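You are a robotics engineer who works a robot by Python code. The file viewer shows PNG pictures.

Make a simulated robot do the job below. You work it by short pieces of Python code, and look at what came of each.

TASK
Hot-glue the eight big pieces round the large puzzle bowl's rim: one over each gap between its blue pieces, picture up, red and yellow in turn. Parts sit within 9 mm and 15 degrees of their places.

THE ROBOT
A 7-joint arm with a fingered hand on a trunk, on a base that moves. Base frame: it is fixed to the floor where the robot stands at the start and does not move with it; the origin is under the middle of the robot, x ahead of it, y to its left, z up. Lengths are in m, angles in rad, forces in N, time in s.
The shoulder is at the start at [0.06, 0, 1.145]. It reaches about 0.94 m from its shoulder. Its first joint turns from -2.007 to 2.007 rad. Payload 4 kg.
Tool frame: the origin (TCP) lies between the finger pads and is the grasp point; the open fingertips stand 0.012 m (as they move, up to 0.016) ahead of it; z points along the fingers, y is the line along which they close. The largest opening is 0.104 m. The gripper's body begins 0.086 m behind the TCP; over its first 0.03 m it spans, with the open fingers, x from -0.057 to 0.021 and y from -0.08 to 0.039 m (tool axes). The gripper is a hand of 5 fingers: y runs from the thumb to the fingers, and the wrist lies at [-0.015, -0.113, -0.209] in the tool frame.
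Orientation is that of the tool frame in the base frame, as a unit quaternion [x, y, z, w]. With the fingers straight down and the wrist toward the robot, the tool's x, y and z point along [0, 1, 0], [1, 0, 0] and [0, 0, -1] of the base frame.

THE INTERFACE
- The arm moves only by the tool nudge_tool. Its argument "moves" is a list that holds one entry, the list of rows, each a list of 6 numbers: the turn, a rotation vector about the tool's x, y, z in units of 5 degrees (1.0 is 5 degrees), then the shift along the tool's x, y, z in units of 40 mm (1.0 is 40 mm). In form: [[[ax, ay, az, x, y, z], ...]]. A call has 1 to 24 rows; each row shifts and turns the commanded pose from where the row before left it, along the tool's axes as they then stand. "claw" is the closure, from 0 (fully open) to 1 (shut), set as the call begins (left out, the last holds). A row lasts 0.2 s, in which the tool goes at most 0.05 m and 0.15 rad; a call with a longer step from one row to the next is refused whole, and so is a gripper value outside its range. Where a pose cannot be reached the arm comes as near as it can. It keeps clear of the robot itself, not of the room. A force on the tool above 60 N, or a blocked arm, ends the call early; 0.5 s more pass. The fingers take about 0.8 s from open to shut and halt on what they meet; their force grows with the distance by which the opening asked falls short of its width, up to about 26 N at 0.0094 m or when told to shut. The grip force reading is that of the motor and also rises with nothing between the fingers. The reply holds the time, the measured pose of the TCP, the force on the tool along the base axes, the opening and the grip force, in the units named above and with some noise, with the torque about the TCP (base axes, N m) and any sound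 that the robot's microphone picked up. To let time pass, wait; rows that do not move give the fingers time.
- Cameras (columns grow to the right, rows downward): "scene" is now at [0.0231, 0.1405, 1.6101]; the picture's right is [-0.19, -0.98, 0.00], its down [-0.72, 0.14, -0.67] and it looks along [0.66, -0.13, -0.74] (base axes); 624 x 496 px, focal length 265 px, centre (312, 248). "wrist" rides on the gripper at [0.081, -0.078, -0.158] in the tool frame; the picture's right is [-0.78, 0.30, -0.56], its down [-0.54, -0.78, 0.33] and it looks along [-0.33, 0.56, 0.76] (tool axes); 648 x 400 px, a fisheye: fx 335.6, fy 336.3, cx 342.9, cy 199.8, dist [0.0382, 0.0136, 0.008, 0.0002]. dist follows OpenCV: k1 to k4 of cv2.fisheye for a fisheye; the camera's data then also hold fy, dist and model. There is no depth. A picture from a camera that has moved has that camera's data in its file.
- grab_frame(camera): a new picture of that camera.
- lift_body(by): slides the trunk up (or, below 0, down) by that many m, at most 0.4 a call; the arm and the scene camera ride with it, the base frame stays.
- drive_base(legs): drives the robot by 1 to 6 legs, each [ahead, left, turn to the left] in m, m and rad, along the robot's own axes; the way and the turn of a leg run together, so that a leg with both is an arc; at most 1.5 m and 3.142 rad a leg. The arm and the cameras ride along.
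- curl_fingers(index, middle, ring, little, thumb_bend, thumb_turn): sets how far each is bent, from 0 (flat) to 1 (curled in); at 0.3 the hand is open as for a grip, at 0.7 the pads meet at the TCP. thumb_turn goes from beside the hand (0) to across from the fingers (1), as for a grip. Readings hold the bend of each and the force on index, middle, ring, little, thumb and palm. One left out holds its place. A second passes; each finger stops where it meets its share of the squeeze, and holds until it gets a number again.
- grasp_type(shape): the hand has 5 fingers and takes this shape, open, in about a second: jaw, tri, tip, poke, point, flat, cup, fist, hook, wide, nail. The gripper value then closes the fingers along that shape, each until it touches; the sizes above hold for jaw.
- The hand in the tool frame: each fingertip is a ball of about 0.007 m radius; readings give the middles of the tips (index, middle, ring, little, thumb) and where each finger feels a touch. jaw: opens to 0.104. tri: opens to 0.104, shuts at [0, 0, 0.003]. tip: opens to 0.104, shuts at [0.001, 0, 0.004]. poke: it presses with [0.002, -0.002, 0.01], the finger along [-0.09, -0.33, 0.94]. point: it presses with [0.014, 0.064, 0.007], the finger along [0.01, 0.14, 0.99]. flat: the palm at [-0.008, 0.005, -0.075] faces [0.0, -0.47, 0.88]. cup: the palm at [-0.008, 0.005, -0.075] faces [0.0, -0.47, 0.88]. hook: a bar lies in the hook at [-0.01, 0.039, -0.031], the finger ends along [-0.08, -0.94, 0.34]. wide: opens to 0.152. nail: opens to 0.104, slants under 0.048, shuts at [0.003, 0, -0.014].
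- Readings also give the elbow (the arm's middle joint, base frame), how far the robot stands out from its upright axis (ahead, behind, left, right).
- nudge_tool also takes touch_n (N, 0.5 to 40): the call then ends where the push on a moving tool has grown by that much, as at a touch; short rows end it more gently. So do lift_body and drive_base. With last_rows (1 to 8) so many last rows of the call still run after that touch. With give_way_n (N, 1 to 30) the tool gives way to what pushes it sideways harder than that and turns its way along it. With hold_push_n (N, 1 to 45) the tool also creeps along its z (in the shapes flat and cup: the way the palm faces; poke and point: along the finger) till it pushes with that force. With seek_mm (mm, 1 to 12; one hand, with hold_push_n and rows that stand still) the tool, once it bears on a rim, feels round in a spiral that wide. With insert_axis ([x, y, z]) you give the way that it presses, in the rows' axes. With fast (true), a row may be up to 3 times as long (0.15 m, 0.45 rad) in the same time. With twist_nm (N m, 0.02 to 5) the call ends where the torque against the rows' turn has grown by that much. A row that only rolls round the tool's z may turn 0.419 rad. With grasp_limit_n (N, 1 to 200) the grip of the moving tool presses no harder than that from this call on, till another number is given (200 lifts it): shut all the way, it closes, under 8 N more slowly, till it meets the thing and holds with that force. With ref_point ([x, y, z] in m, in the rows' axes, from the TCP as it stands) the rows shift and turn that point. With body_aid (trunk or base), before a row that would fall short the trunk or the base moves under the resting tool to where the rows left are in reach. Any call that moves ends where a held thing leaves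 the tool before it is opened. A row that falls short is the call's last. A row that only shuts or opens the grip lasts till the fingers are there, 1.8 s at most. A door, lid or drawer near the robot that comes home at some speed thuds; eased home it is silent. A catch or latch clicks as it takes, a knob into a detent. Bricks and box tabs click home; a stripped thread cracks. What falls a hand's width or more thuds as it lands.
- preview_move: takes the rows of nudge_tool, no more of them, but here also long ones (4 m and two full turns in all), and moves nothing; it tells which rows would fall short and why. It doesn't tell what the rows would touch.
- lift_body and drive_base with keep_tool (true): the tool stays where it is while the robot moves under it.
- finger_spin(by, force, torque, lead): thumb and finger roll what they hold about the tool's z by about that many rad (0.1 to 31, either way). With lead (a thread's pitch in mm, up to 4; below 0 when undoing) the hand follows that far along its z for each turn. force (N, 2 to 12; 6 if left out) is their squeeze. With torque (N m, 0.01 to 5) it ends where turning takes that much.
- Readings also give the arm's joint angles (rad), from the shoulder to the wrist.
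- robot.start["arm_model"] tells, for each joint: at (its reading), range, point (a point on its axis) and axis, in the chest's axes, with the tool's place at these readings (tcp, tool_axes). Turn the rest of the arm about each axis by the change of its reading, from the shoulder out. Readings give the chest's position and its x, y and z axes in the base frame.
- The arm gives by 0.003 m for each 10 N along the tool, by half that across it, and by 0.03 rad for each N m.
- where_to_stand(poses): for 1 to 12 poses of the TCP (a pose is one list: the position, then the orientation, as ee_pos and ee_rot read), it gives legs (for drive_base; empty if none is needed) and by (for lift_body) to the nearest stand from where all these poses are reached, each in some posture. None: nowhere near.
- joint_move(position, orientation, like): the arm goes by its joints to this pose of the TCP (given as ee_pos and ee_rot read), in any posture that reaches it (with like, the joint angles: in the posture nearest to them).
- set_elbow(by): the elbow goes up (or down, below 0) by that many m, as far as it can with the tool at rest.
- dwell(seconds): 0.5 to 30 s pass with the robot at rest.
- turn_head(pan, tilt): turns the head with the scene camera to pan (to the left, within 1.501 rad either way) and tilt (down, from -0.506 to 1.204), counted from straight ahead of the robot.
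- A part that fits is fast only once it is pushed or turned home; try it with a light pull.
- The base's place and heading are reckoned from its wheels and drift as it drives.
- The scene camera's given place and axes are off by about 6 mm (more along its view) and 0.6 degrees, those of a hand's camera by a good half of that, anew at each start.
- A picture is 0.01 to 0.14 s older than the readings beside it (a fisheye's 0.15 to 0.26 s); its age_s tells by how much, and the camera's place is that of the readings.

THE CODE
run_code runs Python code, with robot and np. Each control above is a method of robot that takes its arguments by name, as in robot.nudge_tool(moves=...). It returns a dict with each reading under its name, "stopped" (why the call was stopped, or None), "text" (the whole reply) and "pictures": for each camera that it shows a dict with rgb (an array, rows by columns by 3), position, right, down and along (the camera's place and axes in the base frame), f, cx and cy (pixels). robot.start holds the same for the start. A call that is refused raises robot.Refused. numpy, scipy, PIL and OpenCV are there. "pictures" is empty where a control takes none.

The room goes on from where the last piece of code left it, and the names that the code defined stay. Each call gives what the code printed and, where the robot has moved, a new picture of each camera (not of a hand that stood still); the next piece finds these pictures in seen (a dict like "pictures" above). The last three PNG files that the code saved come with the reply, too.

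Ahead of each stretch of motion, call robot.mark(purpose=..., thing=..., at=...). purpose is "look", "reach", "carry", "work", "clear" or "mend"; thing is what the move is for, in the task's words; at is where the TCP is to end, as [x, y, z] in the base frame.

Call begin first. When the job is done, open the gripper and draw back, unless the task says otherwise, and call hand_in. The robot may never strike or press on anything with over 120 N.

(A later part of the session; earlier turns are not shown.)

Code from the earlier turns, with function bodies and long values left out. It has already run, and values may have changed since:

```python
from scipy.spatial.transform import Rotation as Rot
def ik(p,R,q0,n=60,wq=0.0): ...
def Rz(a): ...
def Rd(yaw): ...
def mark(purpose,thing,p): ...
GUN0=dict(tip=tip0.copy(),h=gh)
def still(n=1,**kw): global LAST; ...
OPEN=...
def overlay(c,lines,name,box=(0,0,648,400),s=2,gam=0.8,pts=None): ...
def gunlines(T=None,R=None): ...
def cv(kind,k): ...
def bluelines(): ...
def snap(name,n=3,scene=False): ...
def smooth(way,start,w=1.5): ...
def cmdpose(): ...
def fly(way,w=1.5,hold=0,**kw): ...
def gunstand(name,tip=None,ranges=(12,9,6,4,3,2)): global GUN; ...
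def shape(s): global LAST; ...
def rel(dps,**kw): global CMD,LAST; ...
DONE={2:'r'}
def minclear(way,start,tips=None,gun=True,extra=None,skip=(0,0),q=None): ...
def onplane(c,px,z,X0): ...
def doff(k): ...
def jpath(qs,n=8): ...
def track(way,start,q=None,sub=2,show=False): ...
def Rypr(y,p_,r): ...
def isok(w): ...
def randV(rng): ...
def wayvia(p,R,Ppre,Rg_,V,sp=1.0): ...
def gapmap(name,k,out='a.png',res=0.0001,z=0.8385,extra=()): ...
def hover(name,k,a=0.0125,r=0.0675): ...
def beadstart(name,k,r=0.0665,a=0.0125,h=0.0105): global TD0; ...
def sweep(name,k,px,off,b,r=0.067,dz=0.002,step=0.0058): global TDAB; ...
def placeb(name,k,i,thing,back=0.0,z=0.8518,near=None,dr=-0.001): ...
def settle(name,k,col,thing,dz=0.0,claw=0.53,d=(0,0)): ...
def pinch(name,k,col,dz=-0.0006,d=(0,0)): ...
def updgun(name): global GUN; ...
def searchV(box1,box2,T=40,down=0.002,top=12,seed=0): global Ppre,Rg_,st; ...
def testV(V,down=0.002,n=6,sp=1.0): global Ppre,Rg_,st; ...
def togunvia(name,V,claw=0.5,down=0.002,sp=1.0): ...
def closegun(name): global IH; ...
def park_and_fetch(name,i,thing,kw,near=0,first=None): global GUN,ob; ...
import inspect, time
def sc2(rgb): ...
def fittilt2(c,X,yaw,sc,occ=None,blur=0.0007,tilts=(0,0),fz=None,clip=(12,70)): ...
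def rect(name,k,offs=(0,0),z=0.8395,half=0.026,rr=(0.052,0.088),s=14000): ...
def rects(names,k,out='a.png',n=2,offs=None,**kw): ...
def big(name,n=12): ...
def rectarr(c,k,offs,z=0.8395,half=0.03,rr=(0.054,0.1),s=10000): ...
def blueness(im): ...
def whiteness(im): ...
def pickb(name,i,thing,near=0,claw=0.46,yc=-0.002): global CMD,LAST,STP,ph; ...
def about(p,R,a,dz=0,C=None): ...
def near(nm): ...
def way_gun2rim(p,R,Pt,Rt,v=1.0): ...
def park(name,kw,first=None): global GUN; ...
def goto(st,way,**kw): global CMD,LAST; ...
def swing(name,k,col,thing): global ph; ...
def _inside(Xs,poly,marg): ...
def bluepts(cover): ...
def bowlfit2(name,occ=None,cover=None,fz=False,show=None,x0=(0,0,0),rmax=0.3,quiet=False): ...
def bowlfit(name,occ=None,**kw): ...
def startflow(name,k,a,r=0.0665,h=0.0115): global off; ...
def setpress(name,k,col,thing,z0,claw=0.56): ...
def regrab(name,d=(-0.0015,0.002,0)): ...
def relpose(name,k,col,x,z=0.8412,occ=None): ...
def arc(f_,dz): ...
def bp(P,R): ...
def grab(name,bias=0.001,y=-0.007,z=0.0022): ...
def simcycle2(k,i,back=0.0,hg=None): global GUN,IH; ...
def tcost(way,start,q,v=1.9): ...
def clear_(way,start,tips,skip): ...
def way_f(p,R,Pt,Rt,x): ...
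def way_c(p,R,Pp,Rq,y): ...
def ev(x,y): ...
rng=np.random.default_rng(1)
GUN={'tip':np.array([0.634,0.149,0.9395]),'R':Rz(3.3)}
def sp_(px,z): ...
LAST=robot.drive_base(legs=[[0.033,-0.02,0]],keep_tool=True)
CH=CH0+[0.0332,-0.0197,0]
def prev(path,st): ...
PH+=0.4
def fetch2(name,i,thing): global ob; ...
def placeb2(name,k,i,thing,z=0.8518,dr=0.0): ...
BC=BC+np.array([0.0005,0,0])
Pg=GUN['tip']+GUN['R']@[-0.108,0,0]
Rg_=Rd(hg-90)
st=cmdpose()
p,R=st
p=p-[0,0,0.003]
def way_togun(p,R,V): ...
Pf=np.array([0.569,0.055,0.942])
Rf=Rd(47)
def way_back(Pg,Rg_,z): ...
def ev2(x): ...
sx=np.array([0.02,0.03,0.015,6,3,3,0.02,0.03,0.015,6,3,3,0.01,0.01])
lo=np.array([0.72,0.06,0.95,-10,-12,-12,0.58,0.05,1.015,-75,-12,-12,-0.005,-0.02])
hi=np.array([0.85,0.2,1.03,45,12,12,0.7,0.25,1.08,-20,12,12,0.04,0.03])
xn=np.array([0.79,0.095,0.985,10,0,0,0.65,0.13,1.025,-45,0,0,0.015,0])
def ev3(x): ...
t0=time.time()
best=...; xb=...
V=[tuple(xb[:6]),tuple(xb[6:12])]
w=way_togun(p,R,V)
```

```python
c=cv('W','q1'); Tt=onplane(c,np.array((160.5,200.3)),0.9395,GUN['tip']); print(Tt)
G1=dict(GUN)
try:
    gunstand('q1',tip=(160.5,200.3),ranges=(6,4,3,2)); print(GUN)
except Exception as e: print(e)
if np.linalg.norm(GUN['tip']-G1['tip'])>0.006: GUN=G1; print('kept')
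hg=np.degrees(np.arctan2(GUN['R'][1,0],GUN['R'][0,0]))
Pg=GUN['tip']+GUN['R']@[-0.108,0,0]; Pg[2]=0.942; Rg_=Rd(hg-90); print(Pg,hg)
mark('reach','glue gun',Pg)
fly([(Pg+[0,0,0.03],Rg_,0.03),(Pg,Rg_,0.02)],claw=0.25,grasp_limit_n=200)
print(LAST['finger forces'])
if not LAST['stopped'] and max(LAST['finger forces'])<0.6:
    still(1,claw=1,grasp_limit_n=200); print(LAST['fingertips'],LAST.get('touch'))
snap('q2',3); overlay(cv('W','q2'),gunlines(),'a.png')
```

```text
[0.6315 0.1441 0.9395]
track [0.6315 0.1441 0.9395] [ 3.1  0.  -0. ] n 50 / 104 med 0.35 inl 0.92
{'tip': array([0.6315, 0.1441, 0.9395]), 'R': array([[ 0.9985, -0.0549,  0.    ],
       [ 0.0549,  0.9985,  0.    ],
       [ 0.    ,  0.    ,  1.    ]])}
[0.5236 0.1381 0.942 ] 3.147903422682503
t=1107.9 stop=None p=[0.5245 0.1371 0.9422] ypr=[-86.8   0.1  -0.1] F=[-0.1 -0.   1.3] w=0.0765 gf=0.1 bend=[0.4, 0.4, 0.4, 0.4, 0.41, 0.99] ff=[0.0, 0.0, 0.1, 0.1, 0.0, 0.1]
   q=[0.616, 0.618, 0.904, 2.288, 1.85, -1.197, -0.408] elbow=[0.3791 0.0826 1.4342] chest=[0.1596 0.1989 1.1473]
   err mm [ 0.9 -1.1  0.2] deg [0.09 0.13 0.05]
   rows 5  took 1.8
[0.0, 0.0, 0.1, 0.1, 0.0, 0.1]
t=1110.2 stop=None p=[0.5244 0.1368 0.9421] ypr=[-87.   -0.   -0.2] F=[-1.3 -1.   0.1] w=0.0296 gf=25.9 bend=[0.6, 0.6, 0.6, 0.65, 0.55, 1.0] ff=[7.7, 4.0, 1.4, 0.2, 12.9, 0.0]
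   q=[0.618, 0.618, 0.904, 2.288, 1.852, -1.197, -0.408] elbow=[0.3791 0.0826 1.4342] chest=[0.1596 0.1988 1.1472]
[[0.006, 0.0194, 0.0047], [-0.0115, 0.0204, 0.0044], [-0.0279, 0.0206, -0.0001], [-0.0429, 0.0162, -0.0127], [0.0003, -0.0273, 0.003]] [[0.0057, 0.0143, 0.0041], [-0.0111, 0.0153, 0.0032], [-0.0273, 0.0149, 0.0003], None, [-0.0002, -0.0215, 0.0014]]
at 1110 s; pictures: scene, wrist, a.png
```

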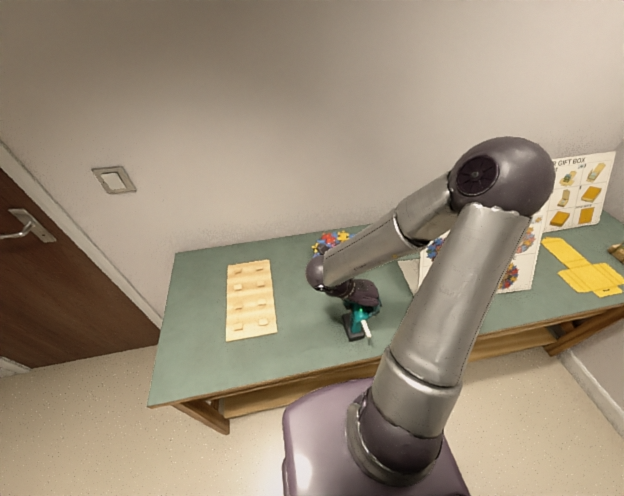

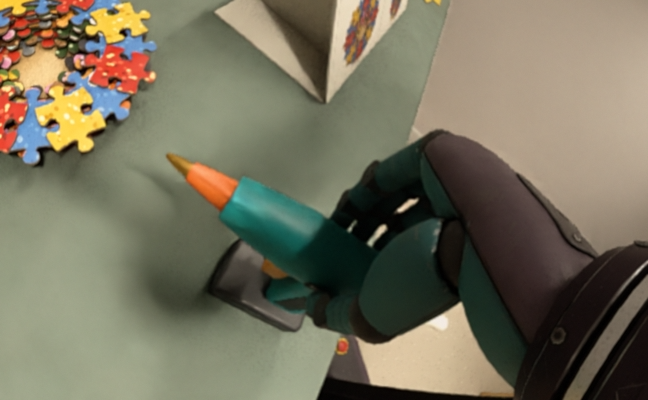

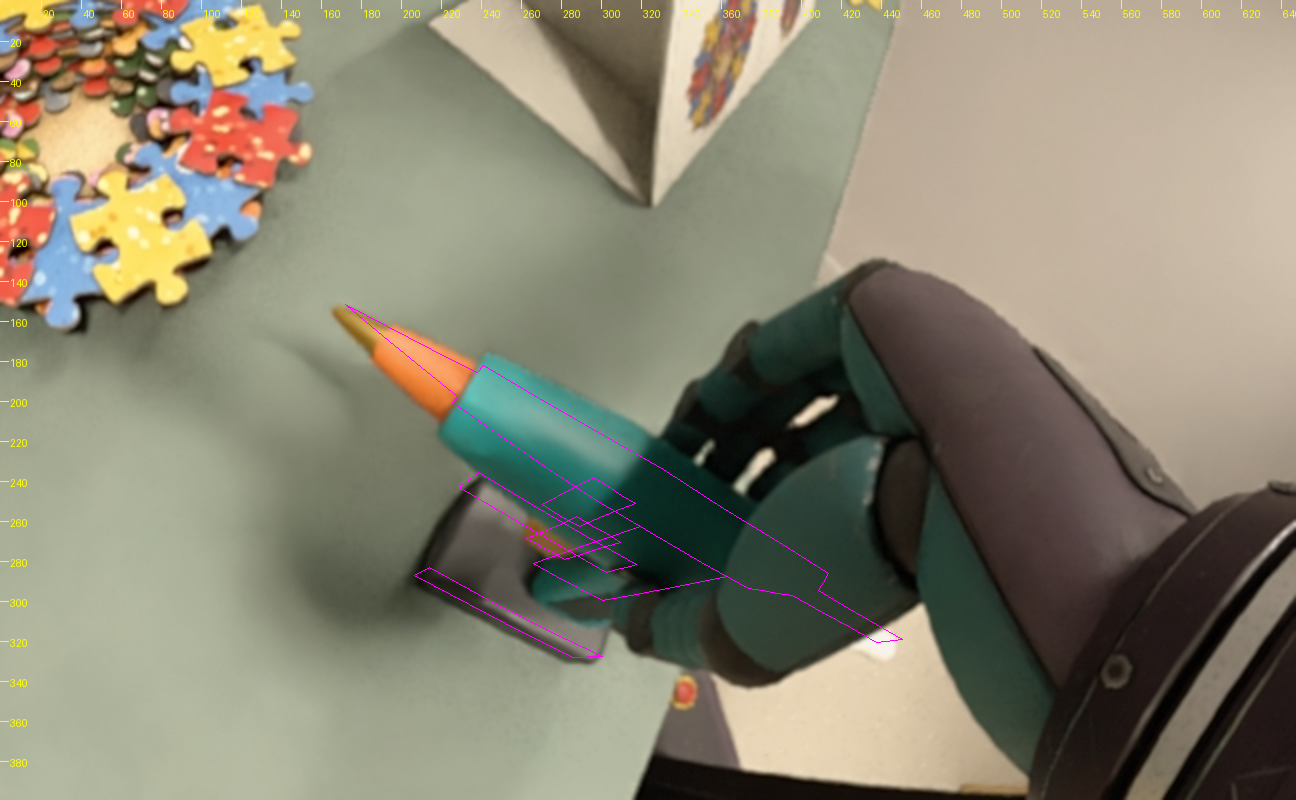

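```python
st=cmdpose(); Pg,Rg_=st; Pf=np.array([0.569,0.055,Pg[2]]); 
w=[(Pg+[0,0,0.0005],Rg_,1,1,2)]+way_back(Pg,Rg_,xb[12:]); minclear(w,st,None,False); print(isok(w),len(smooth(w,st,1.5)))
mark('carry','glue gun',Pf)
fly(w,claw=1,grasp_limit_n=200); print(LAST['fingertips'],LAST.get('touch'))
snap('q3',3,scene=True); G0={'tip':GUN0['tip']*[1,1,0]+[0,0,0.9395+0.004],'R':Rz(GUN0['h'])}
overlay(cv('W','q3'),gunlines(G0['tip'],G0['R']),'a.png')
```

```text
rows 23 {} ik 0.0002 dq [0.4 0.2 0.1 0.3 0.6 0.6 0.5] q [ 1.35  0.69  0.8   2.03  0.31  0.56 -1.77]
True 23
t=1115.7 stop=None p=[0.57   0.0558 0.9455] ypr=[46.9 -0.1 -0.1] F=[ 0.5  0.2 -3.9] w=0.0241 gf=26.2 bend=[0.6, 0.6, 0.61, 0.66, 0.55, 1.0] ff=[14.1, 8.2, 3.0, 1.3, 26.4, 0.1]
   q=[1.361, 0.717, 0.822, 2.03, 0.274, 0.55, -1.747] elbow=[ 0.2641 -0.0252  1.4152] chest=[0.1595 0.1976 1.1487]
   err mm [ 1.   0.8 -0.6] deg [-0.03 -0.11 -0.05]
   rows 23  took 5.5
[[0.0061, 0.0188, 0.0046], [-0.0119, 0.0194, 0.004], [-0.0275, 0.0195, -0.0002], [-0.0434, 0.0143, -0.0116], [0.0003, -0.0273, 0.003]] [[0.0056, 0.0151, 0.004], [-0.0107, 0.0153, 0.0031], [-0.0266, 0.0149, 0.0007], [-0.0435, 0.0109, -0.0089], [-0.0015, -0.0228, 0.0023]]
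at 1116 s; pictures: scene, wrist, a.png
```

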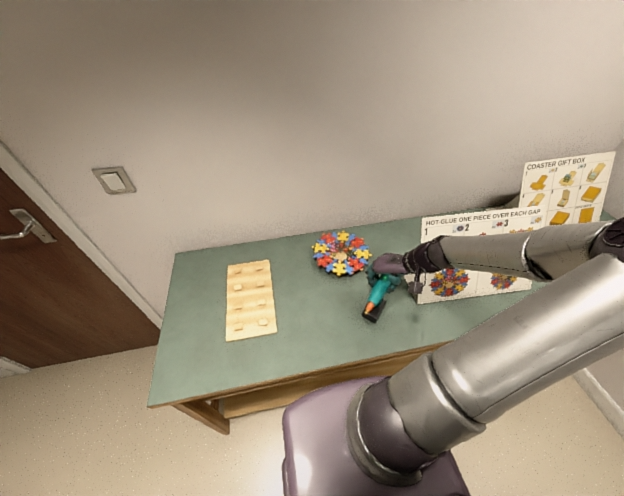

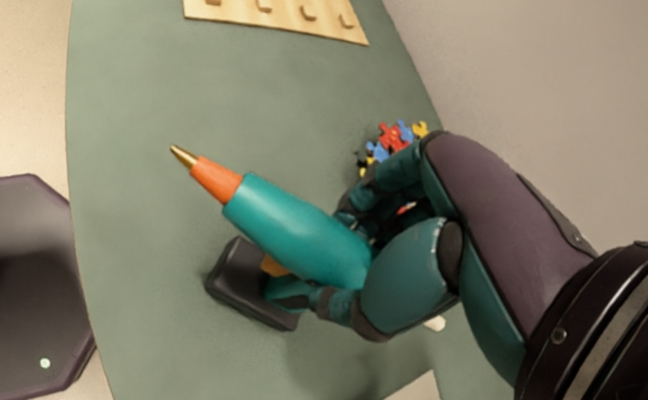

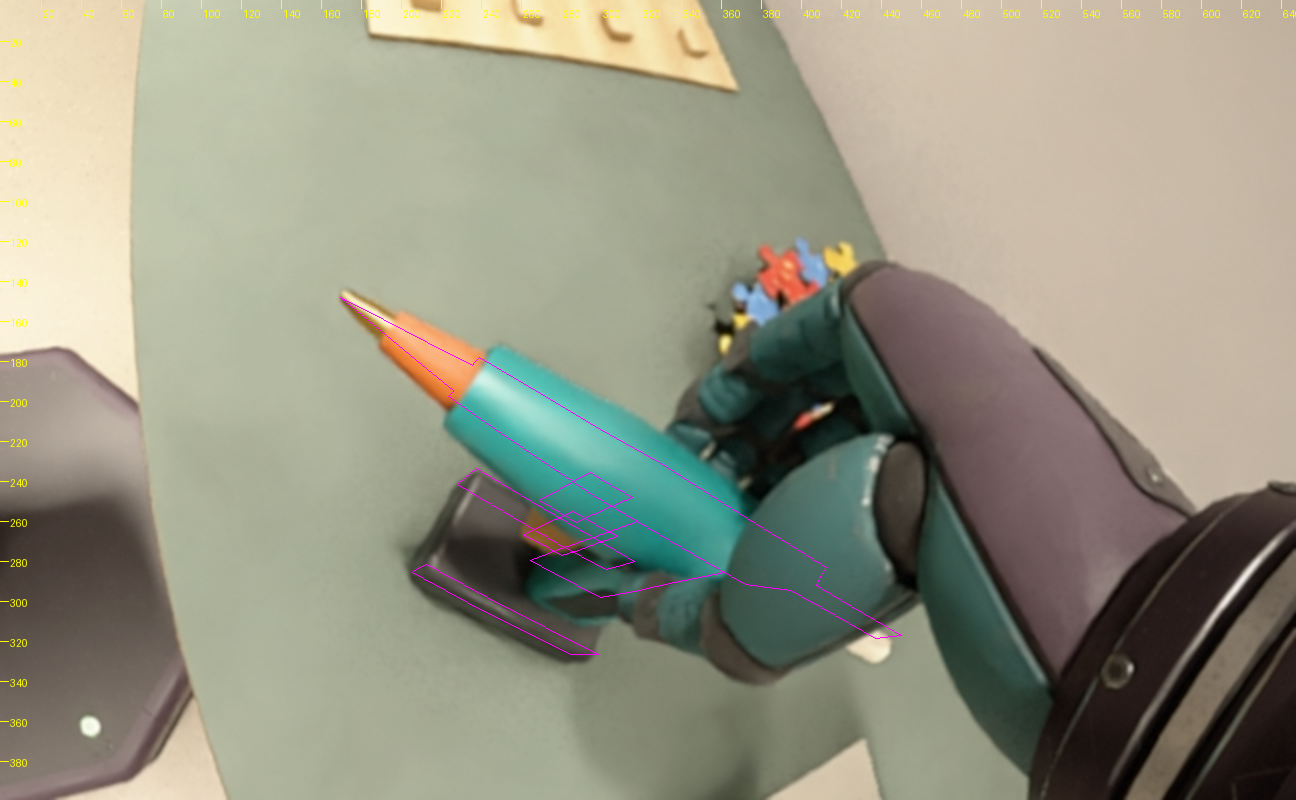

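```python
mark('carry','glue gun',Pf)
rel([[0,0,-0.001]]*6,touch_n=2.0); print(LAST['stopped'])
```

```text
t=1117.5 stop=stopped in row 6: the force on the tool changed by as much as was asked; the commanded pose now lies on the row's line, as far along as the tool got p=[0.5691 0.0559 0.9433] ypr=[46.9 -0.1 -0.1] F=[ 0.8  0.6 -2.6] w=0.0244 gf=26.5 bend=[0.6, 0.61, 0.61, 0.66, 0.55, 1.0] ff=[14.1, 8.3, 2.8, 1.3, 26.5, 0.1]
   q=[1.361, 0.723, 0.822, 2.035, 0.272, 0.541, -1.751] elbow=[ 0.2658 -0.028   1.4102] chest=[0.1595 0.1976 1.1487]
stopped in row 6: the force on the tool changed by as much as was asked; the commanded pose now lies on the row's line, as far along as the tool got
at 1118 s; pictures: scene, wrist
```

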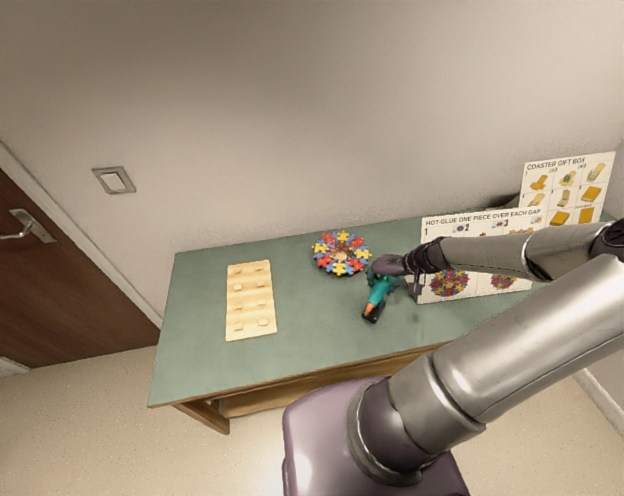

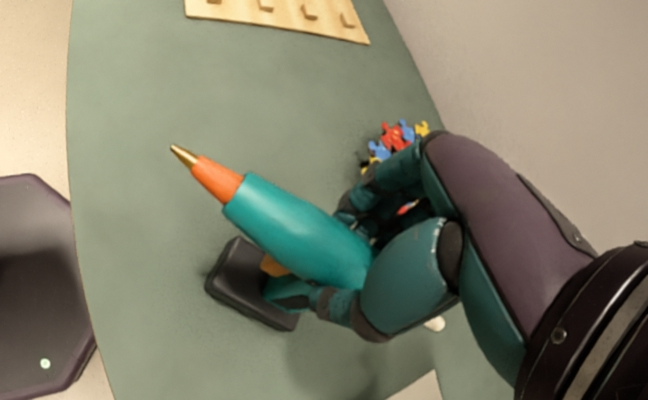

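```python
st=cmdpose(); p,R=st
w=[(p+[0,0,-0.001],R,1,1,1),(p+[0,0,-0.001],R,1,1,4),(p+[0,0,0.075],R,0.025),(np.array([0.515,0.04,1.085]),R,0.035)]
minclear(w,st,OPEN,False); print(isok(w))
mark('clear','glue gun',w[-1][0])
fly(w,claw=0,grasp_limit_n=200)
snap('z1',4,scene=True)
overlay(cv('W','z1'),gunlines(GUN0['tip']*[1,1,0]+[0,0,0.9395],Rz(GUN0['h'])),'a.png')
overlay(cv('S','z1'),[],'b.png',box=(290,210,440,335),s=8)
```

```text
rows 12 {} ik 0.0002 dq [0.6 0.5 0.3 0.1 0.3 0.5 0.3] q [ 1.76  0.26  1.05  2.02  0.49  1.02 -1.82]
True
t=1122.3 stop=None p=[0.5149 0.039  1.0835] ypr=[46.9  0.1 -0.1] F=[ 0.3 -0.6 -0.2] w=0.1015 gf=0.0 bend=[0.31, 0.3, 0.3, 0.3, 0.3, 0.97] ff=[0.0, 0.0, 0.1, 0.0, 0.0, 0.0]
   q=[1.721, 0.267, 1.007, 2.028, 0.499, 1.016, -1.834] elbow=[0.2024 0.1062 1.4862] chest=[0.1592 0.1986 1.1492]
   err mm [-0.1 -1.  -1.5] deg [-0.08  0.14 -0.  ]
   rows 12  took 4.8
at 1122 s; pictures: scene, wrist, a.png, b.png
```

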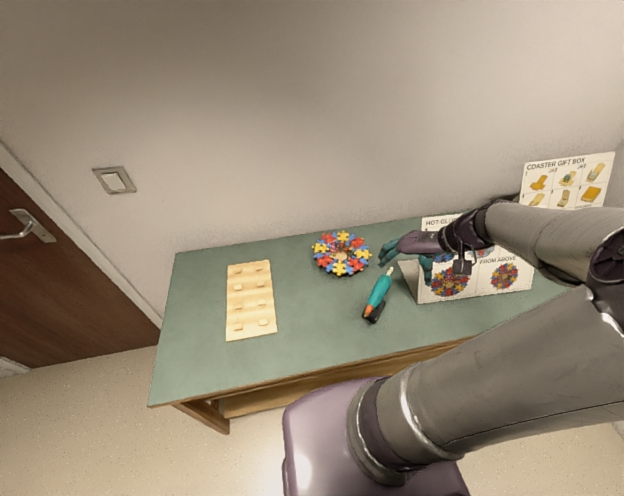

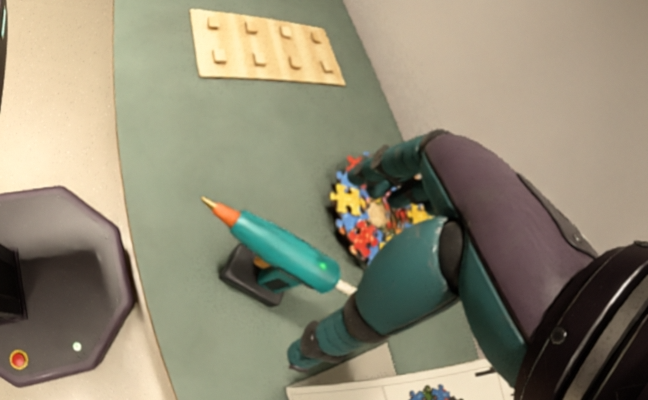

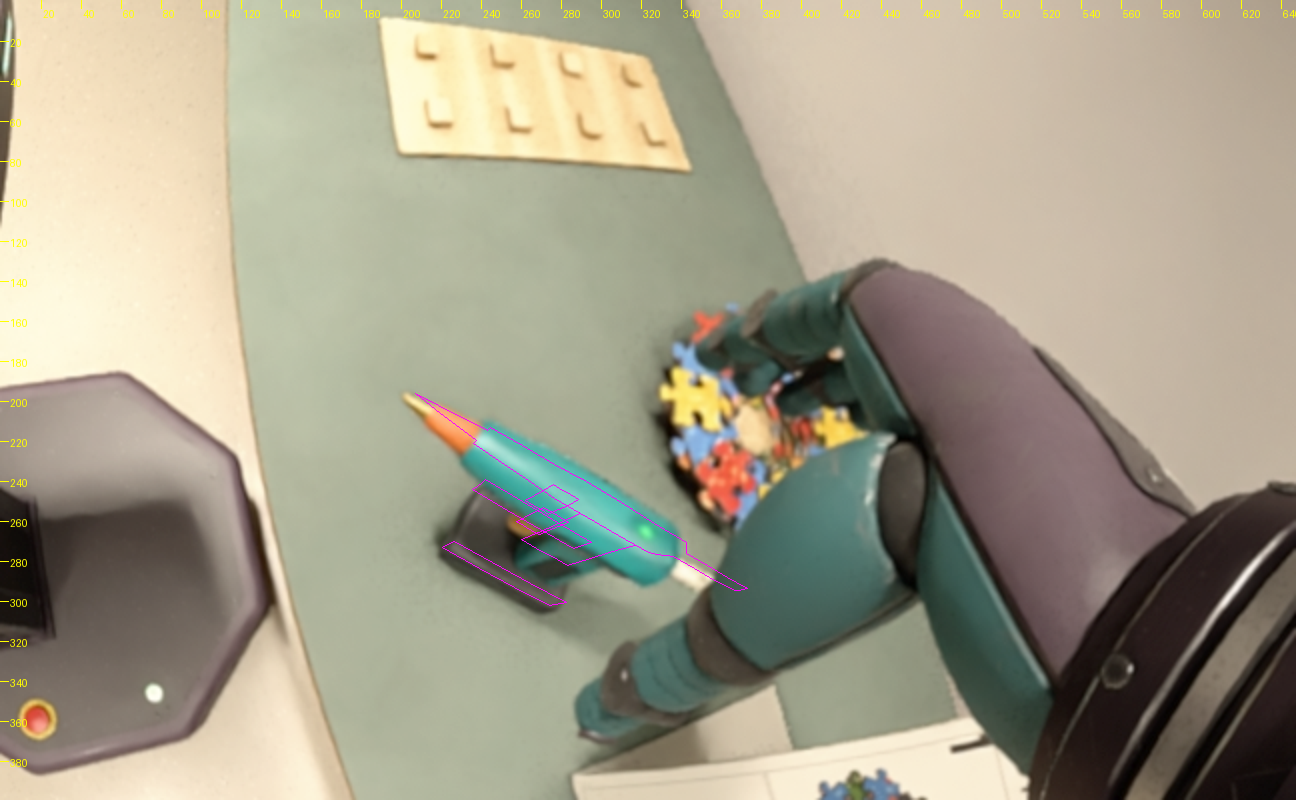

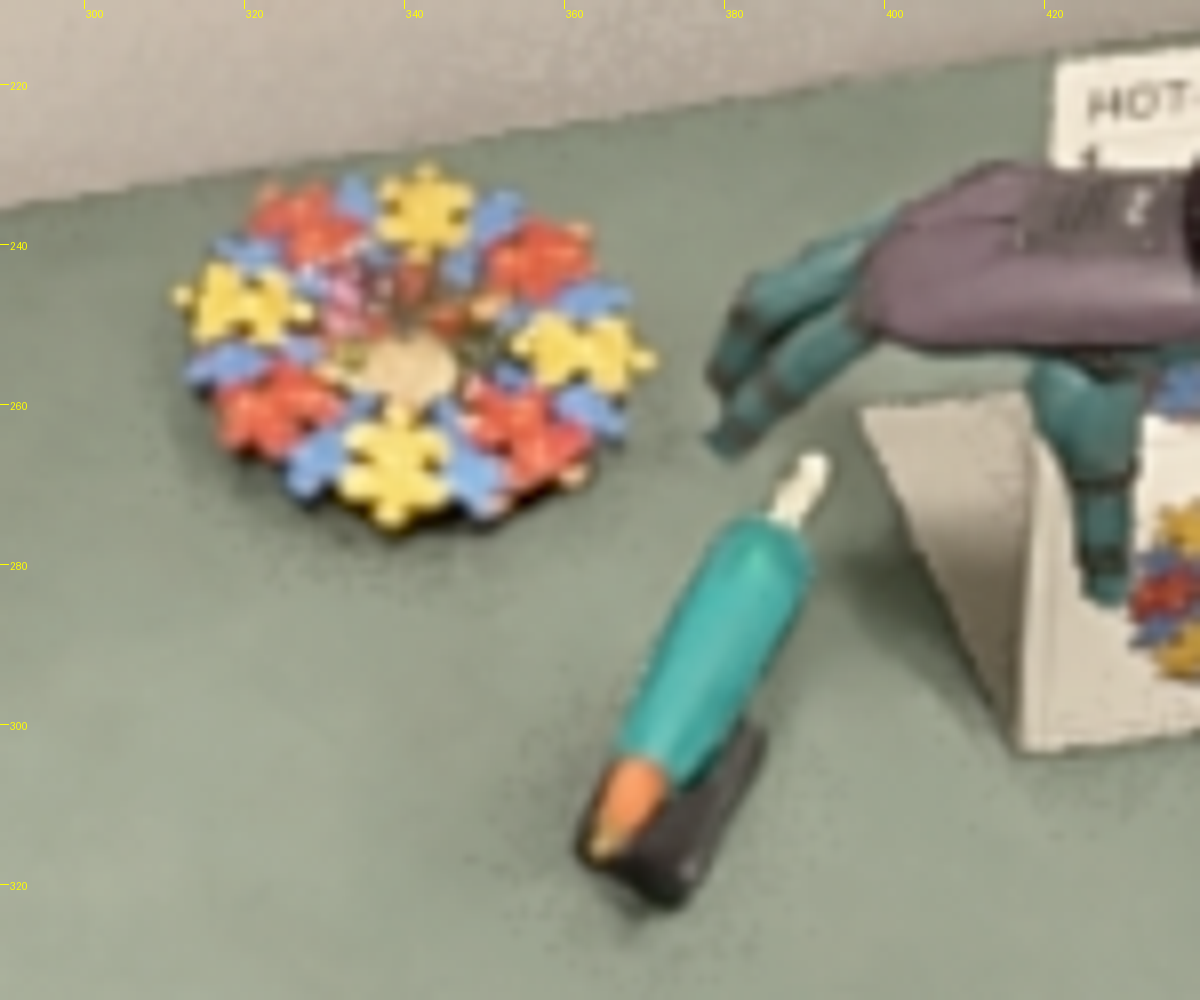

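```python
for nm in ('p9','q1'):
    x=bowlfit2(nm,None,rmax=0.6)
    for k in range(8):
        if nm=='p9' and k==7: continue
        try: relpose(nm,k,DONE[k],x)
        except Exception as e: print(nm,k,'n/a')
print(BC,PH)
gunstand_=dict(GUN); GUN={'tip':GUN0['tip']*[1,1,0]+[0,0,0.9395],'R':Rz(GUN0['h'])}; gunstand('z1',tip=(201.5,197),ranges=(6,4,3,2)); print(GUN['tip']-GUN0['tip'])
from PIL import Image
s0=robot.start['pictures']['scene']['rgb']; s1=cv('S','p2')['rgb']; s2=cv('S','z1')['rgb']
Image.fromarray(np.hstack([s0,s1.astype(np.uint8)])).save('a.png')
```

```text
p9 bowl dx,dy,dphi,dz [ 0.03 -0.61 -0.04  0.  ] corr 0.82 n 5613
p9 gap 0 dr,lat mm 2.0 -0.4 dyaw 0.7 [0.84 0.87]
p9 gap 1 dr,lat mm 0.2 -1.7 dyaw -0.2 [0.9 1. ]
p9 gap 2 dr,lat mm -2.6 0.2 dyaw 1.9 [0.88 1.  ]
p9 gap 3 dr,lat mm 0.8 0.3 dyaw 1.5 [0.85 1.  ]
p9 gap 4 dr,lat mm -1.3 2.8 dyaw 1.4 [0.61 0.81]
p9 gap 5 dr,lat mm -1.1 -1.2 dyaw 1.3 [0.85 0.92]
p9 gap 6 dr,lat mm -2.1 0.1 dyaw 1.2 [0.85 0.86]
q1 bowl dx,dy,dphi,dz [-0.02 -4.55  1.32  0.  ] corr 0.94 n 4508
q1 gap 2 dr,lat mm -2.4 0.3 dyaw 2.7 [0.8 0.8]
q1 gap 3 dr,lat mm 2.5 -0.1 dyaw 1.0 [0.87 1.  ]
q1 gap 4 dr,lat mm -0.8 2.0 dyaw 1.6 [0.83 1.  ]
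q1 gap 5 dr,lat mm -0.8 -1.9 dyaw 1.4 [0.84 1.  ]
q1 gap 6 dr,lat mm -2.0 -0.2 dyaw 0.8 [0.84 1.  ]
q1 gap 7 dr,lat mm -3.4 2.1 dyaw 0.6 [0.83 0.95]
[0.8137 0.1007 0.8383] 22.780482405799777
track [0.4874 0.1256 0.9395] [136.3   0.   -0. ] n 55 / 104 med 0.43 inl 0.98
[-0.0027 -0.0031 -0.0015]
at 1122 s; pictures: a.png
```

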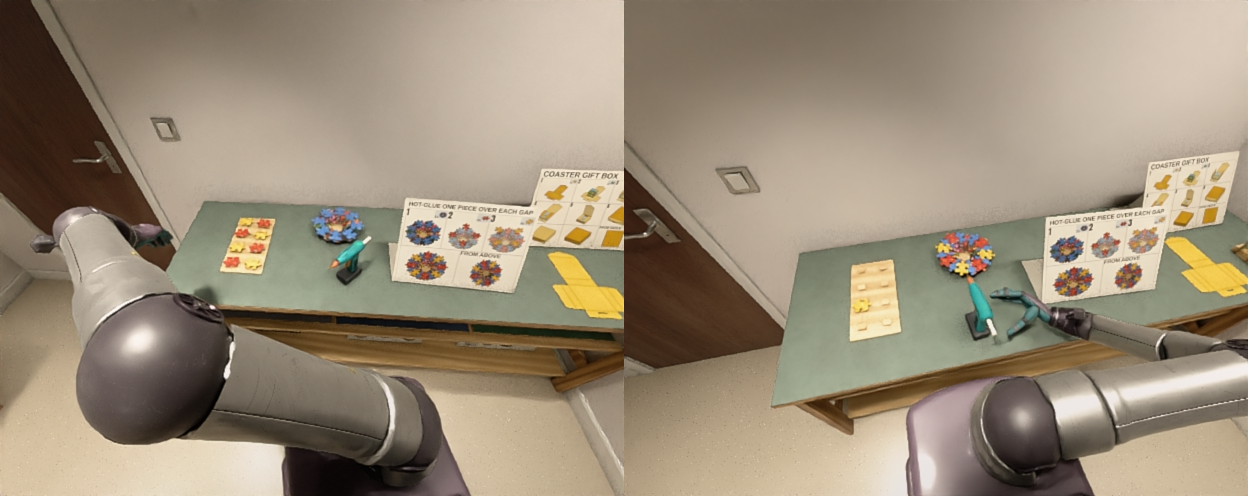

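Request:
hand_in()

```text
Handed in.
```

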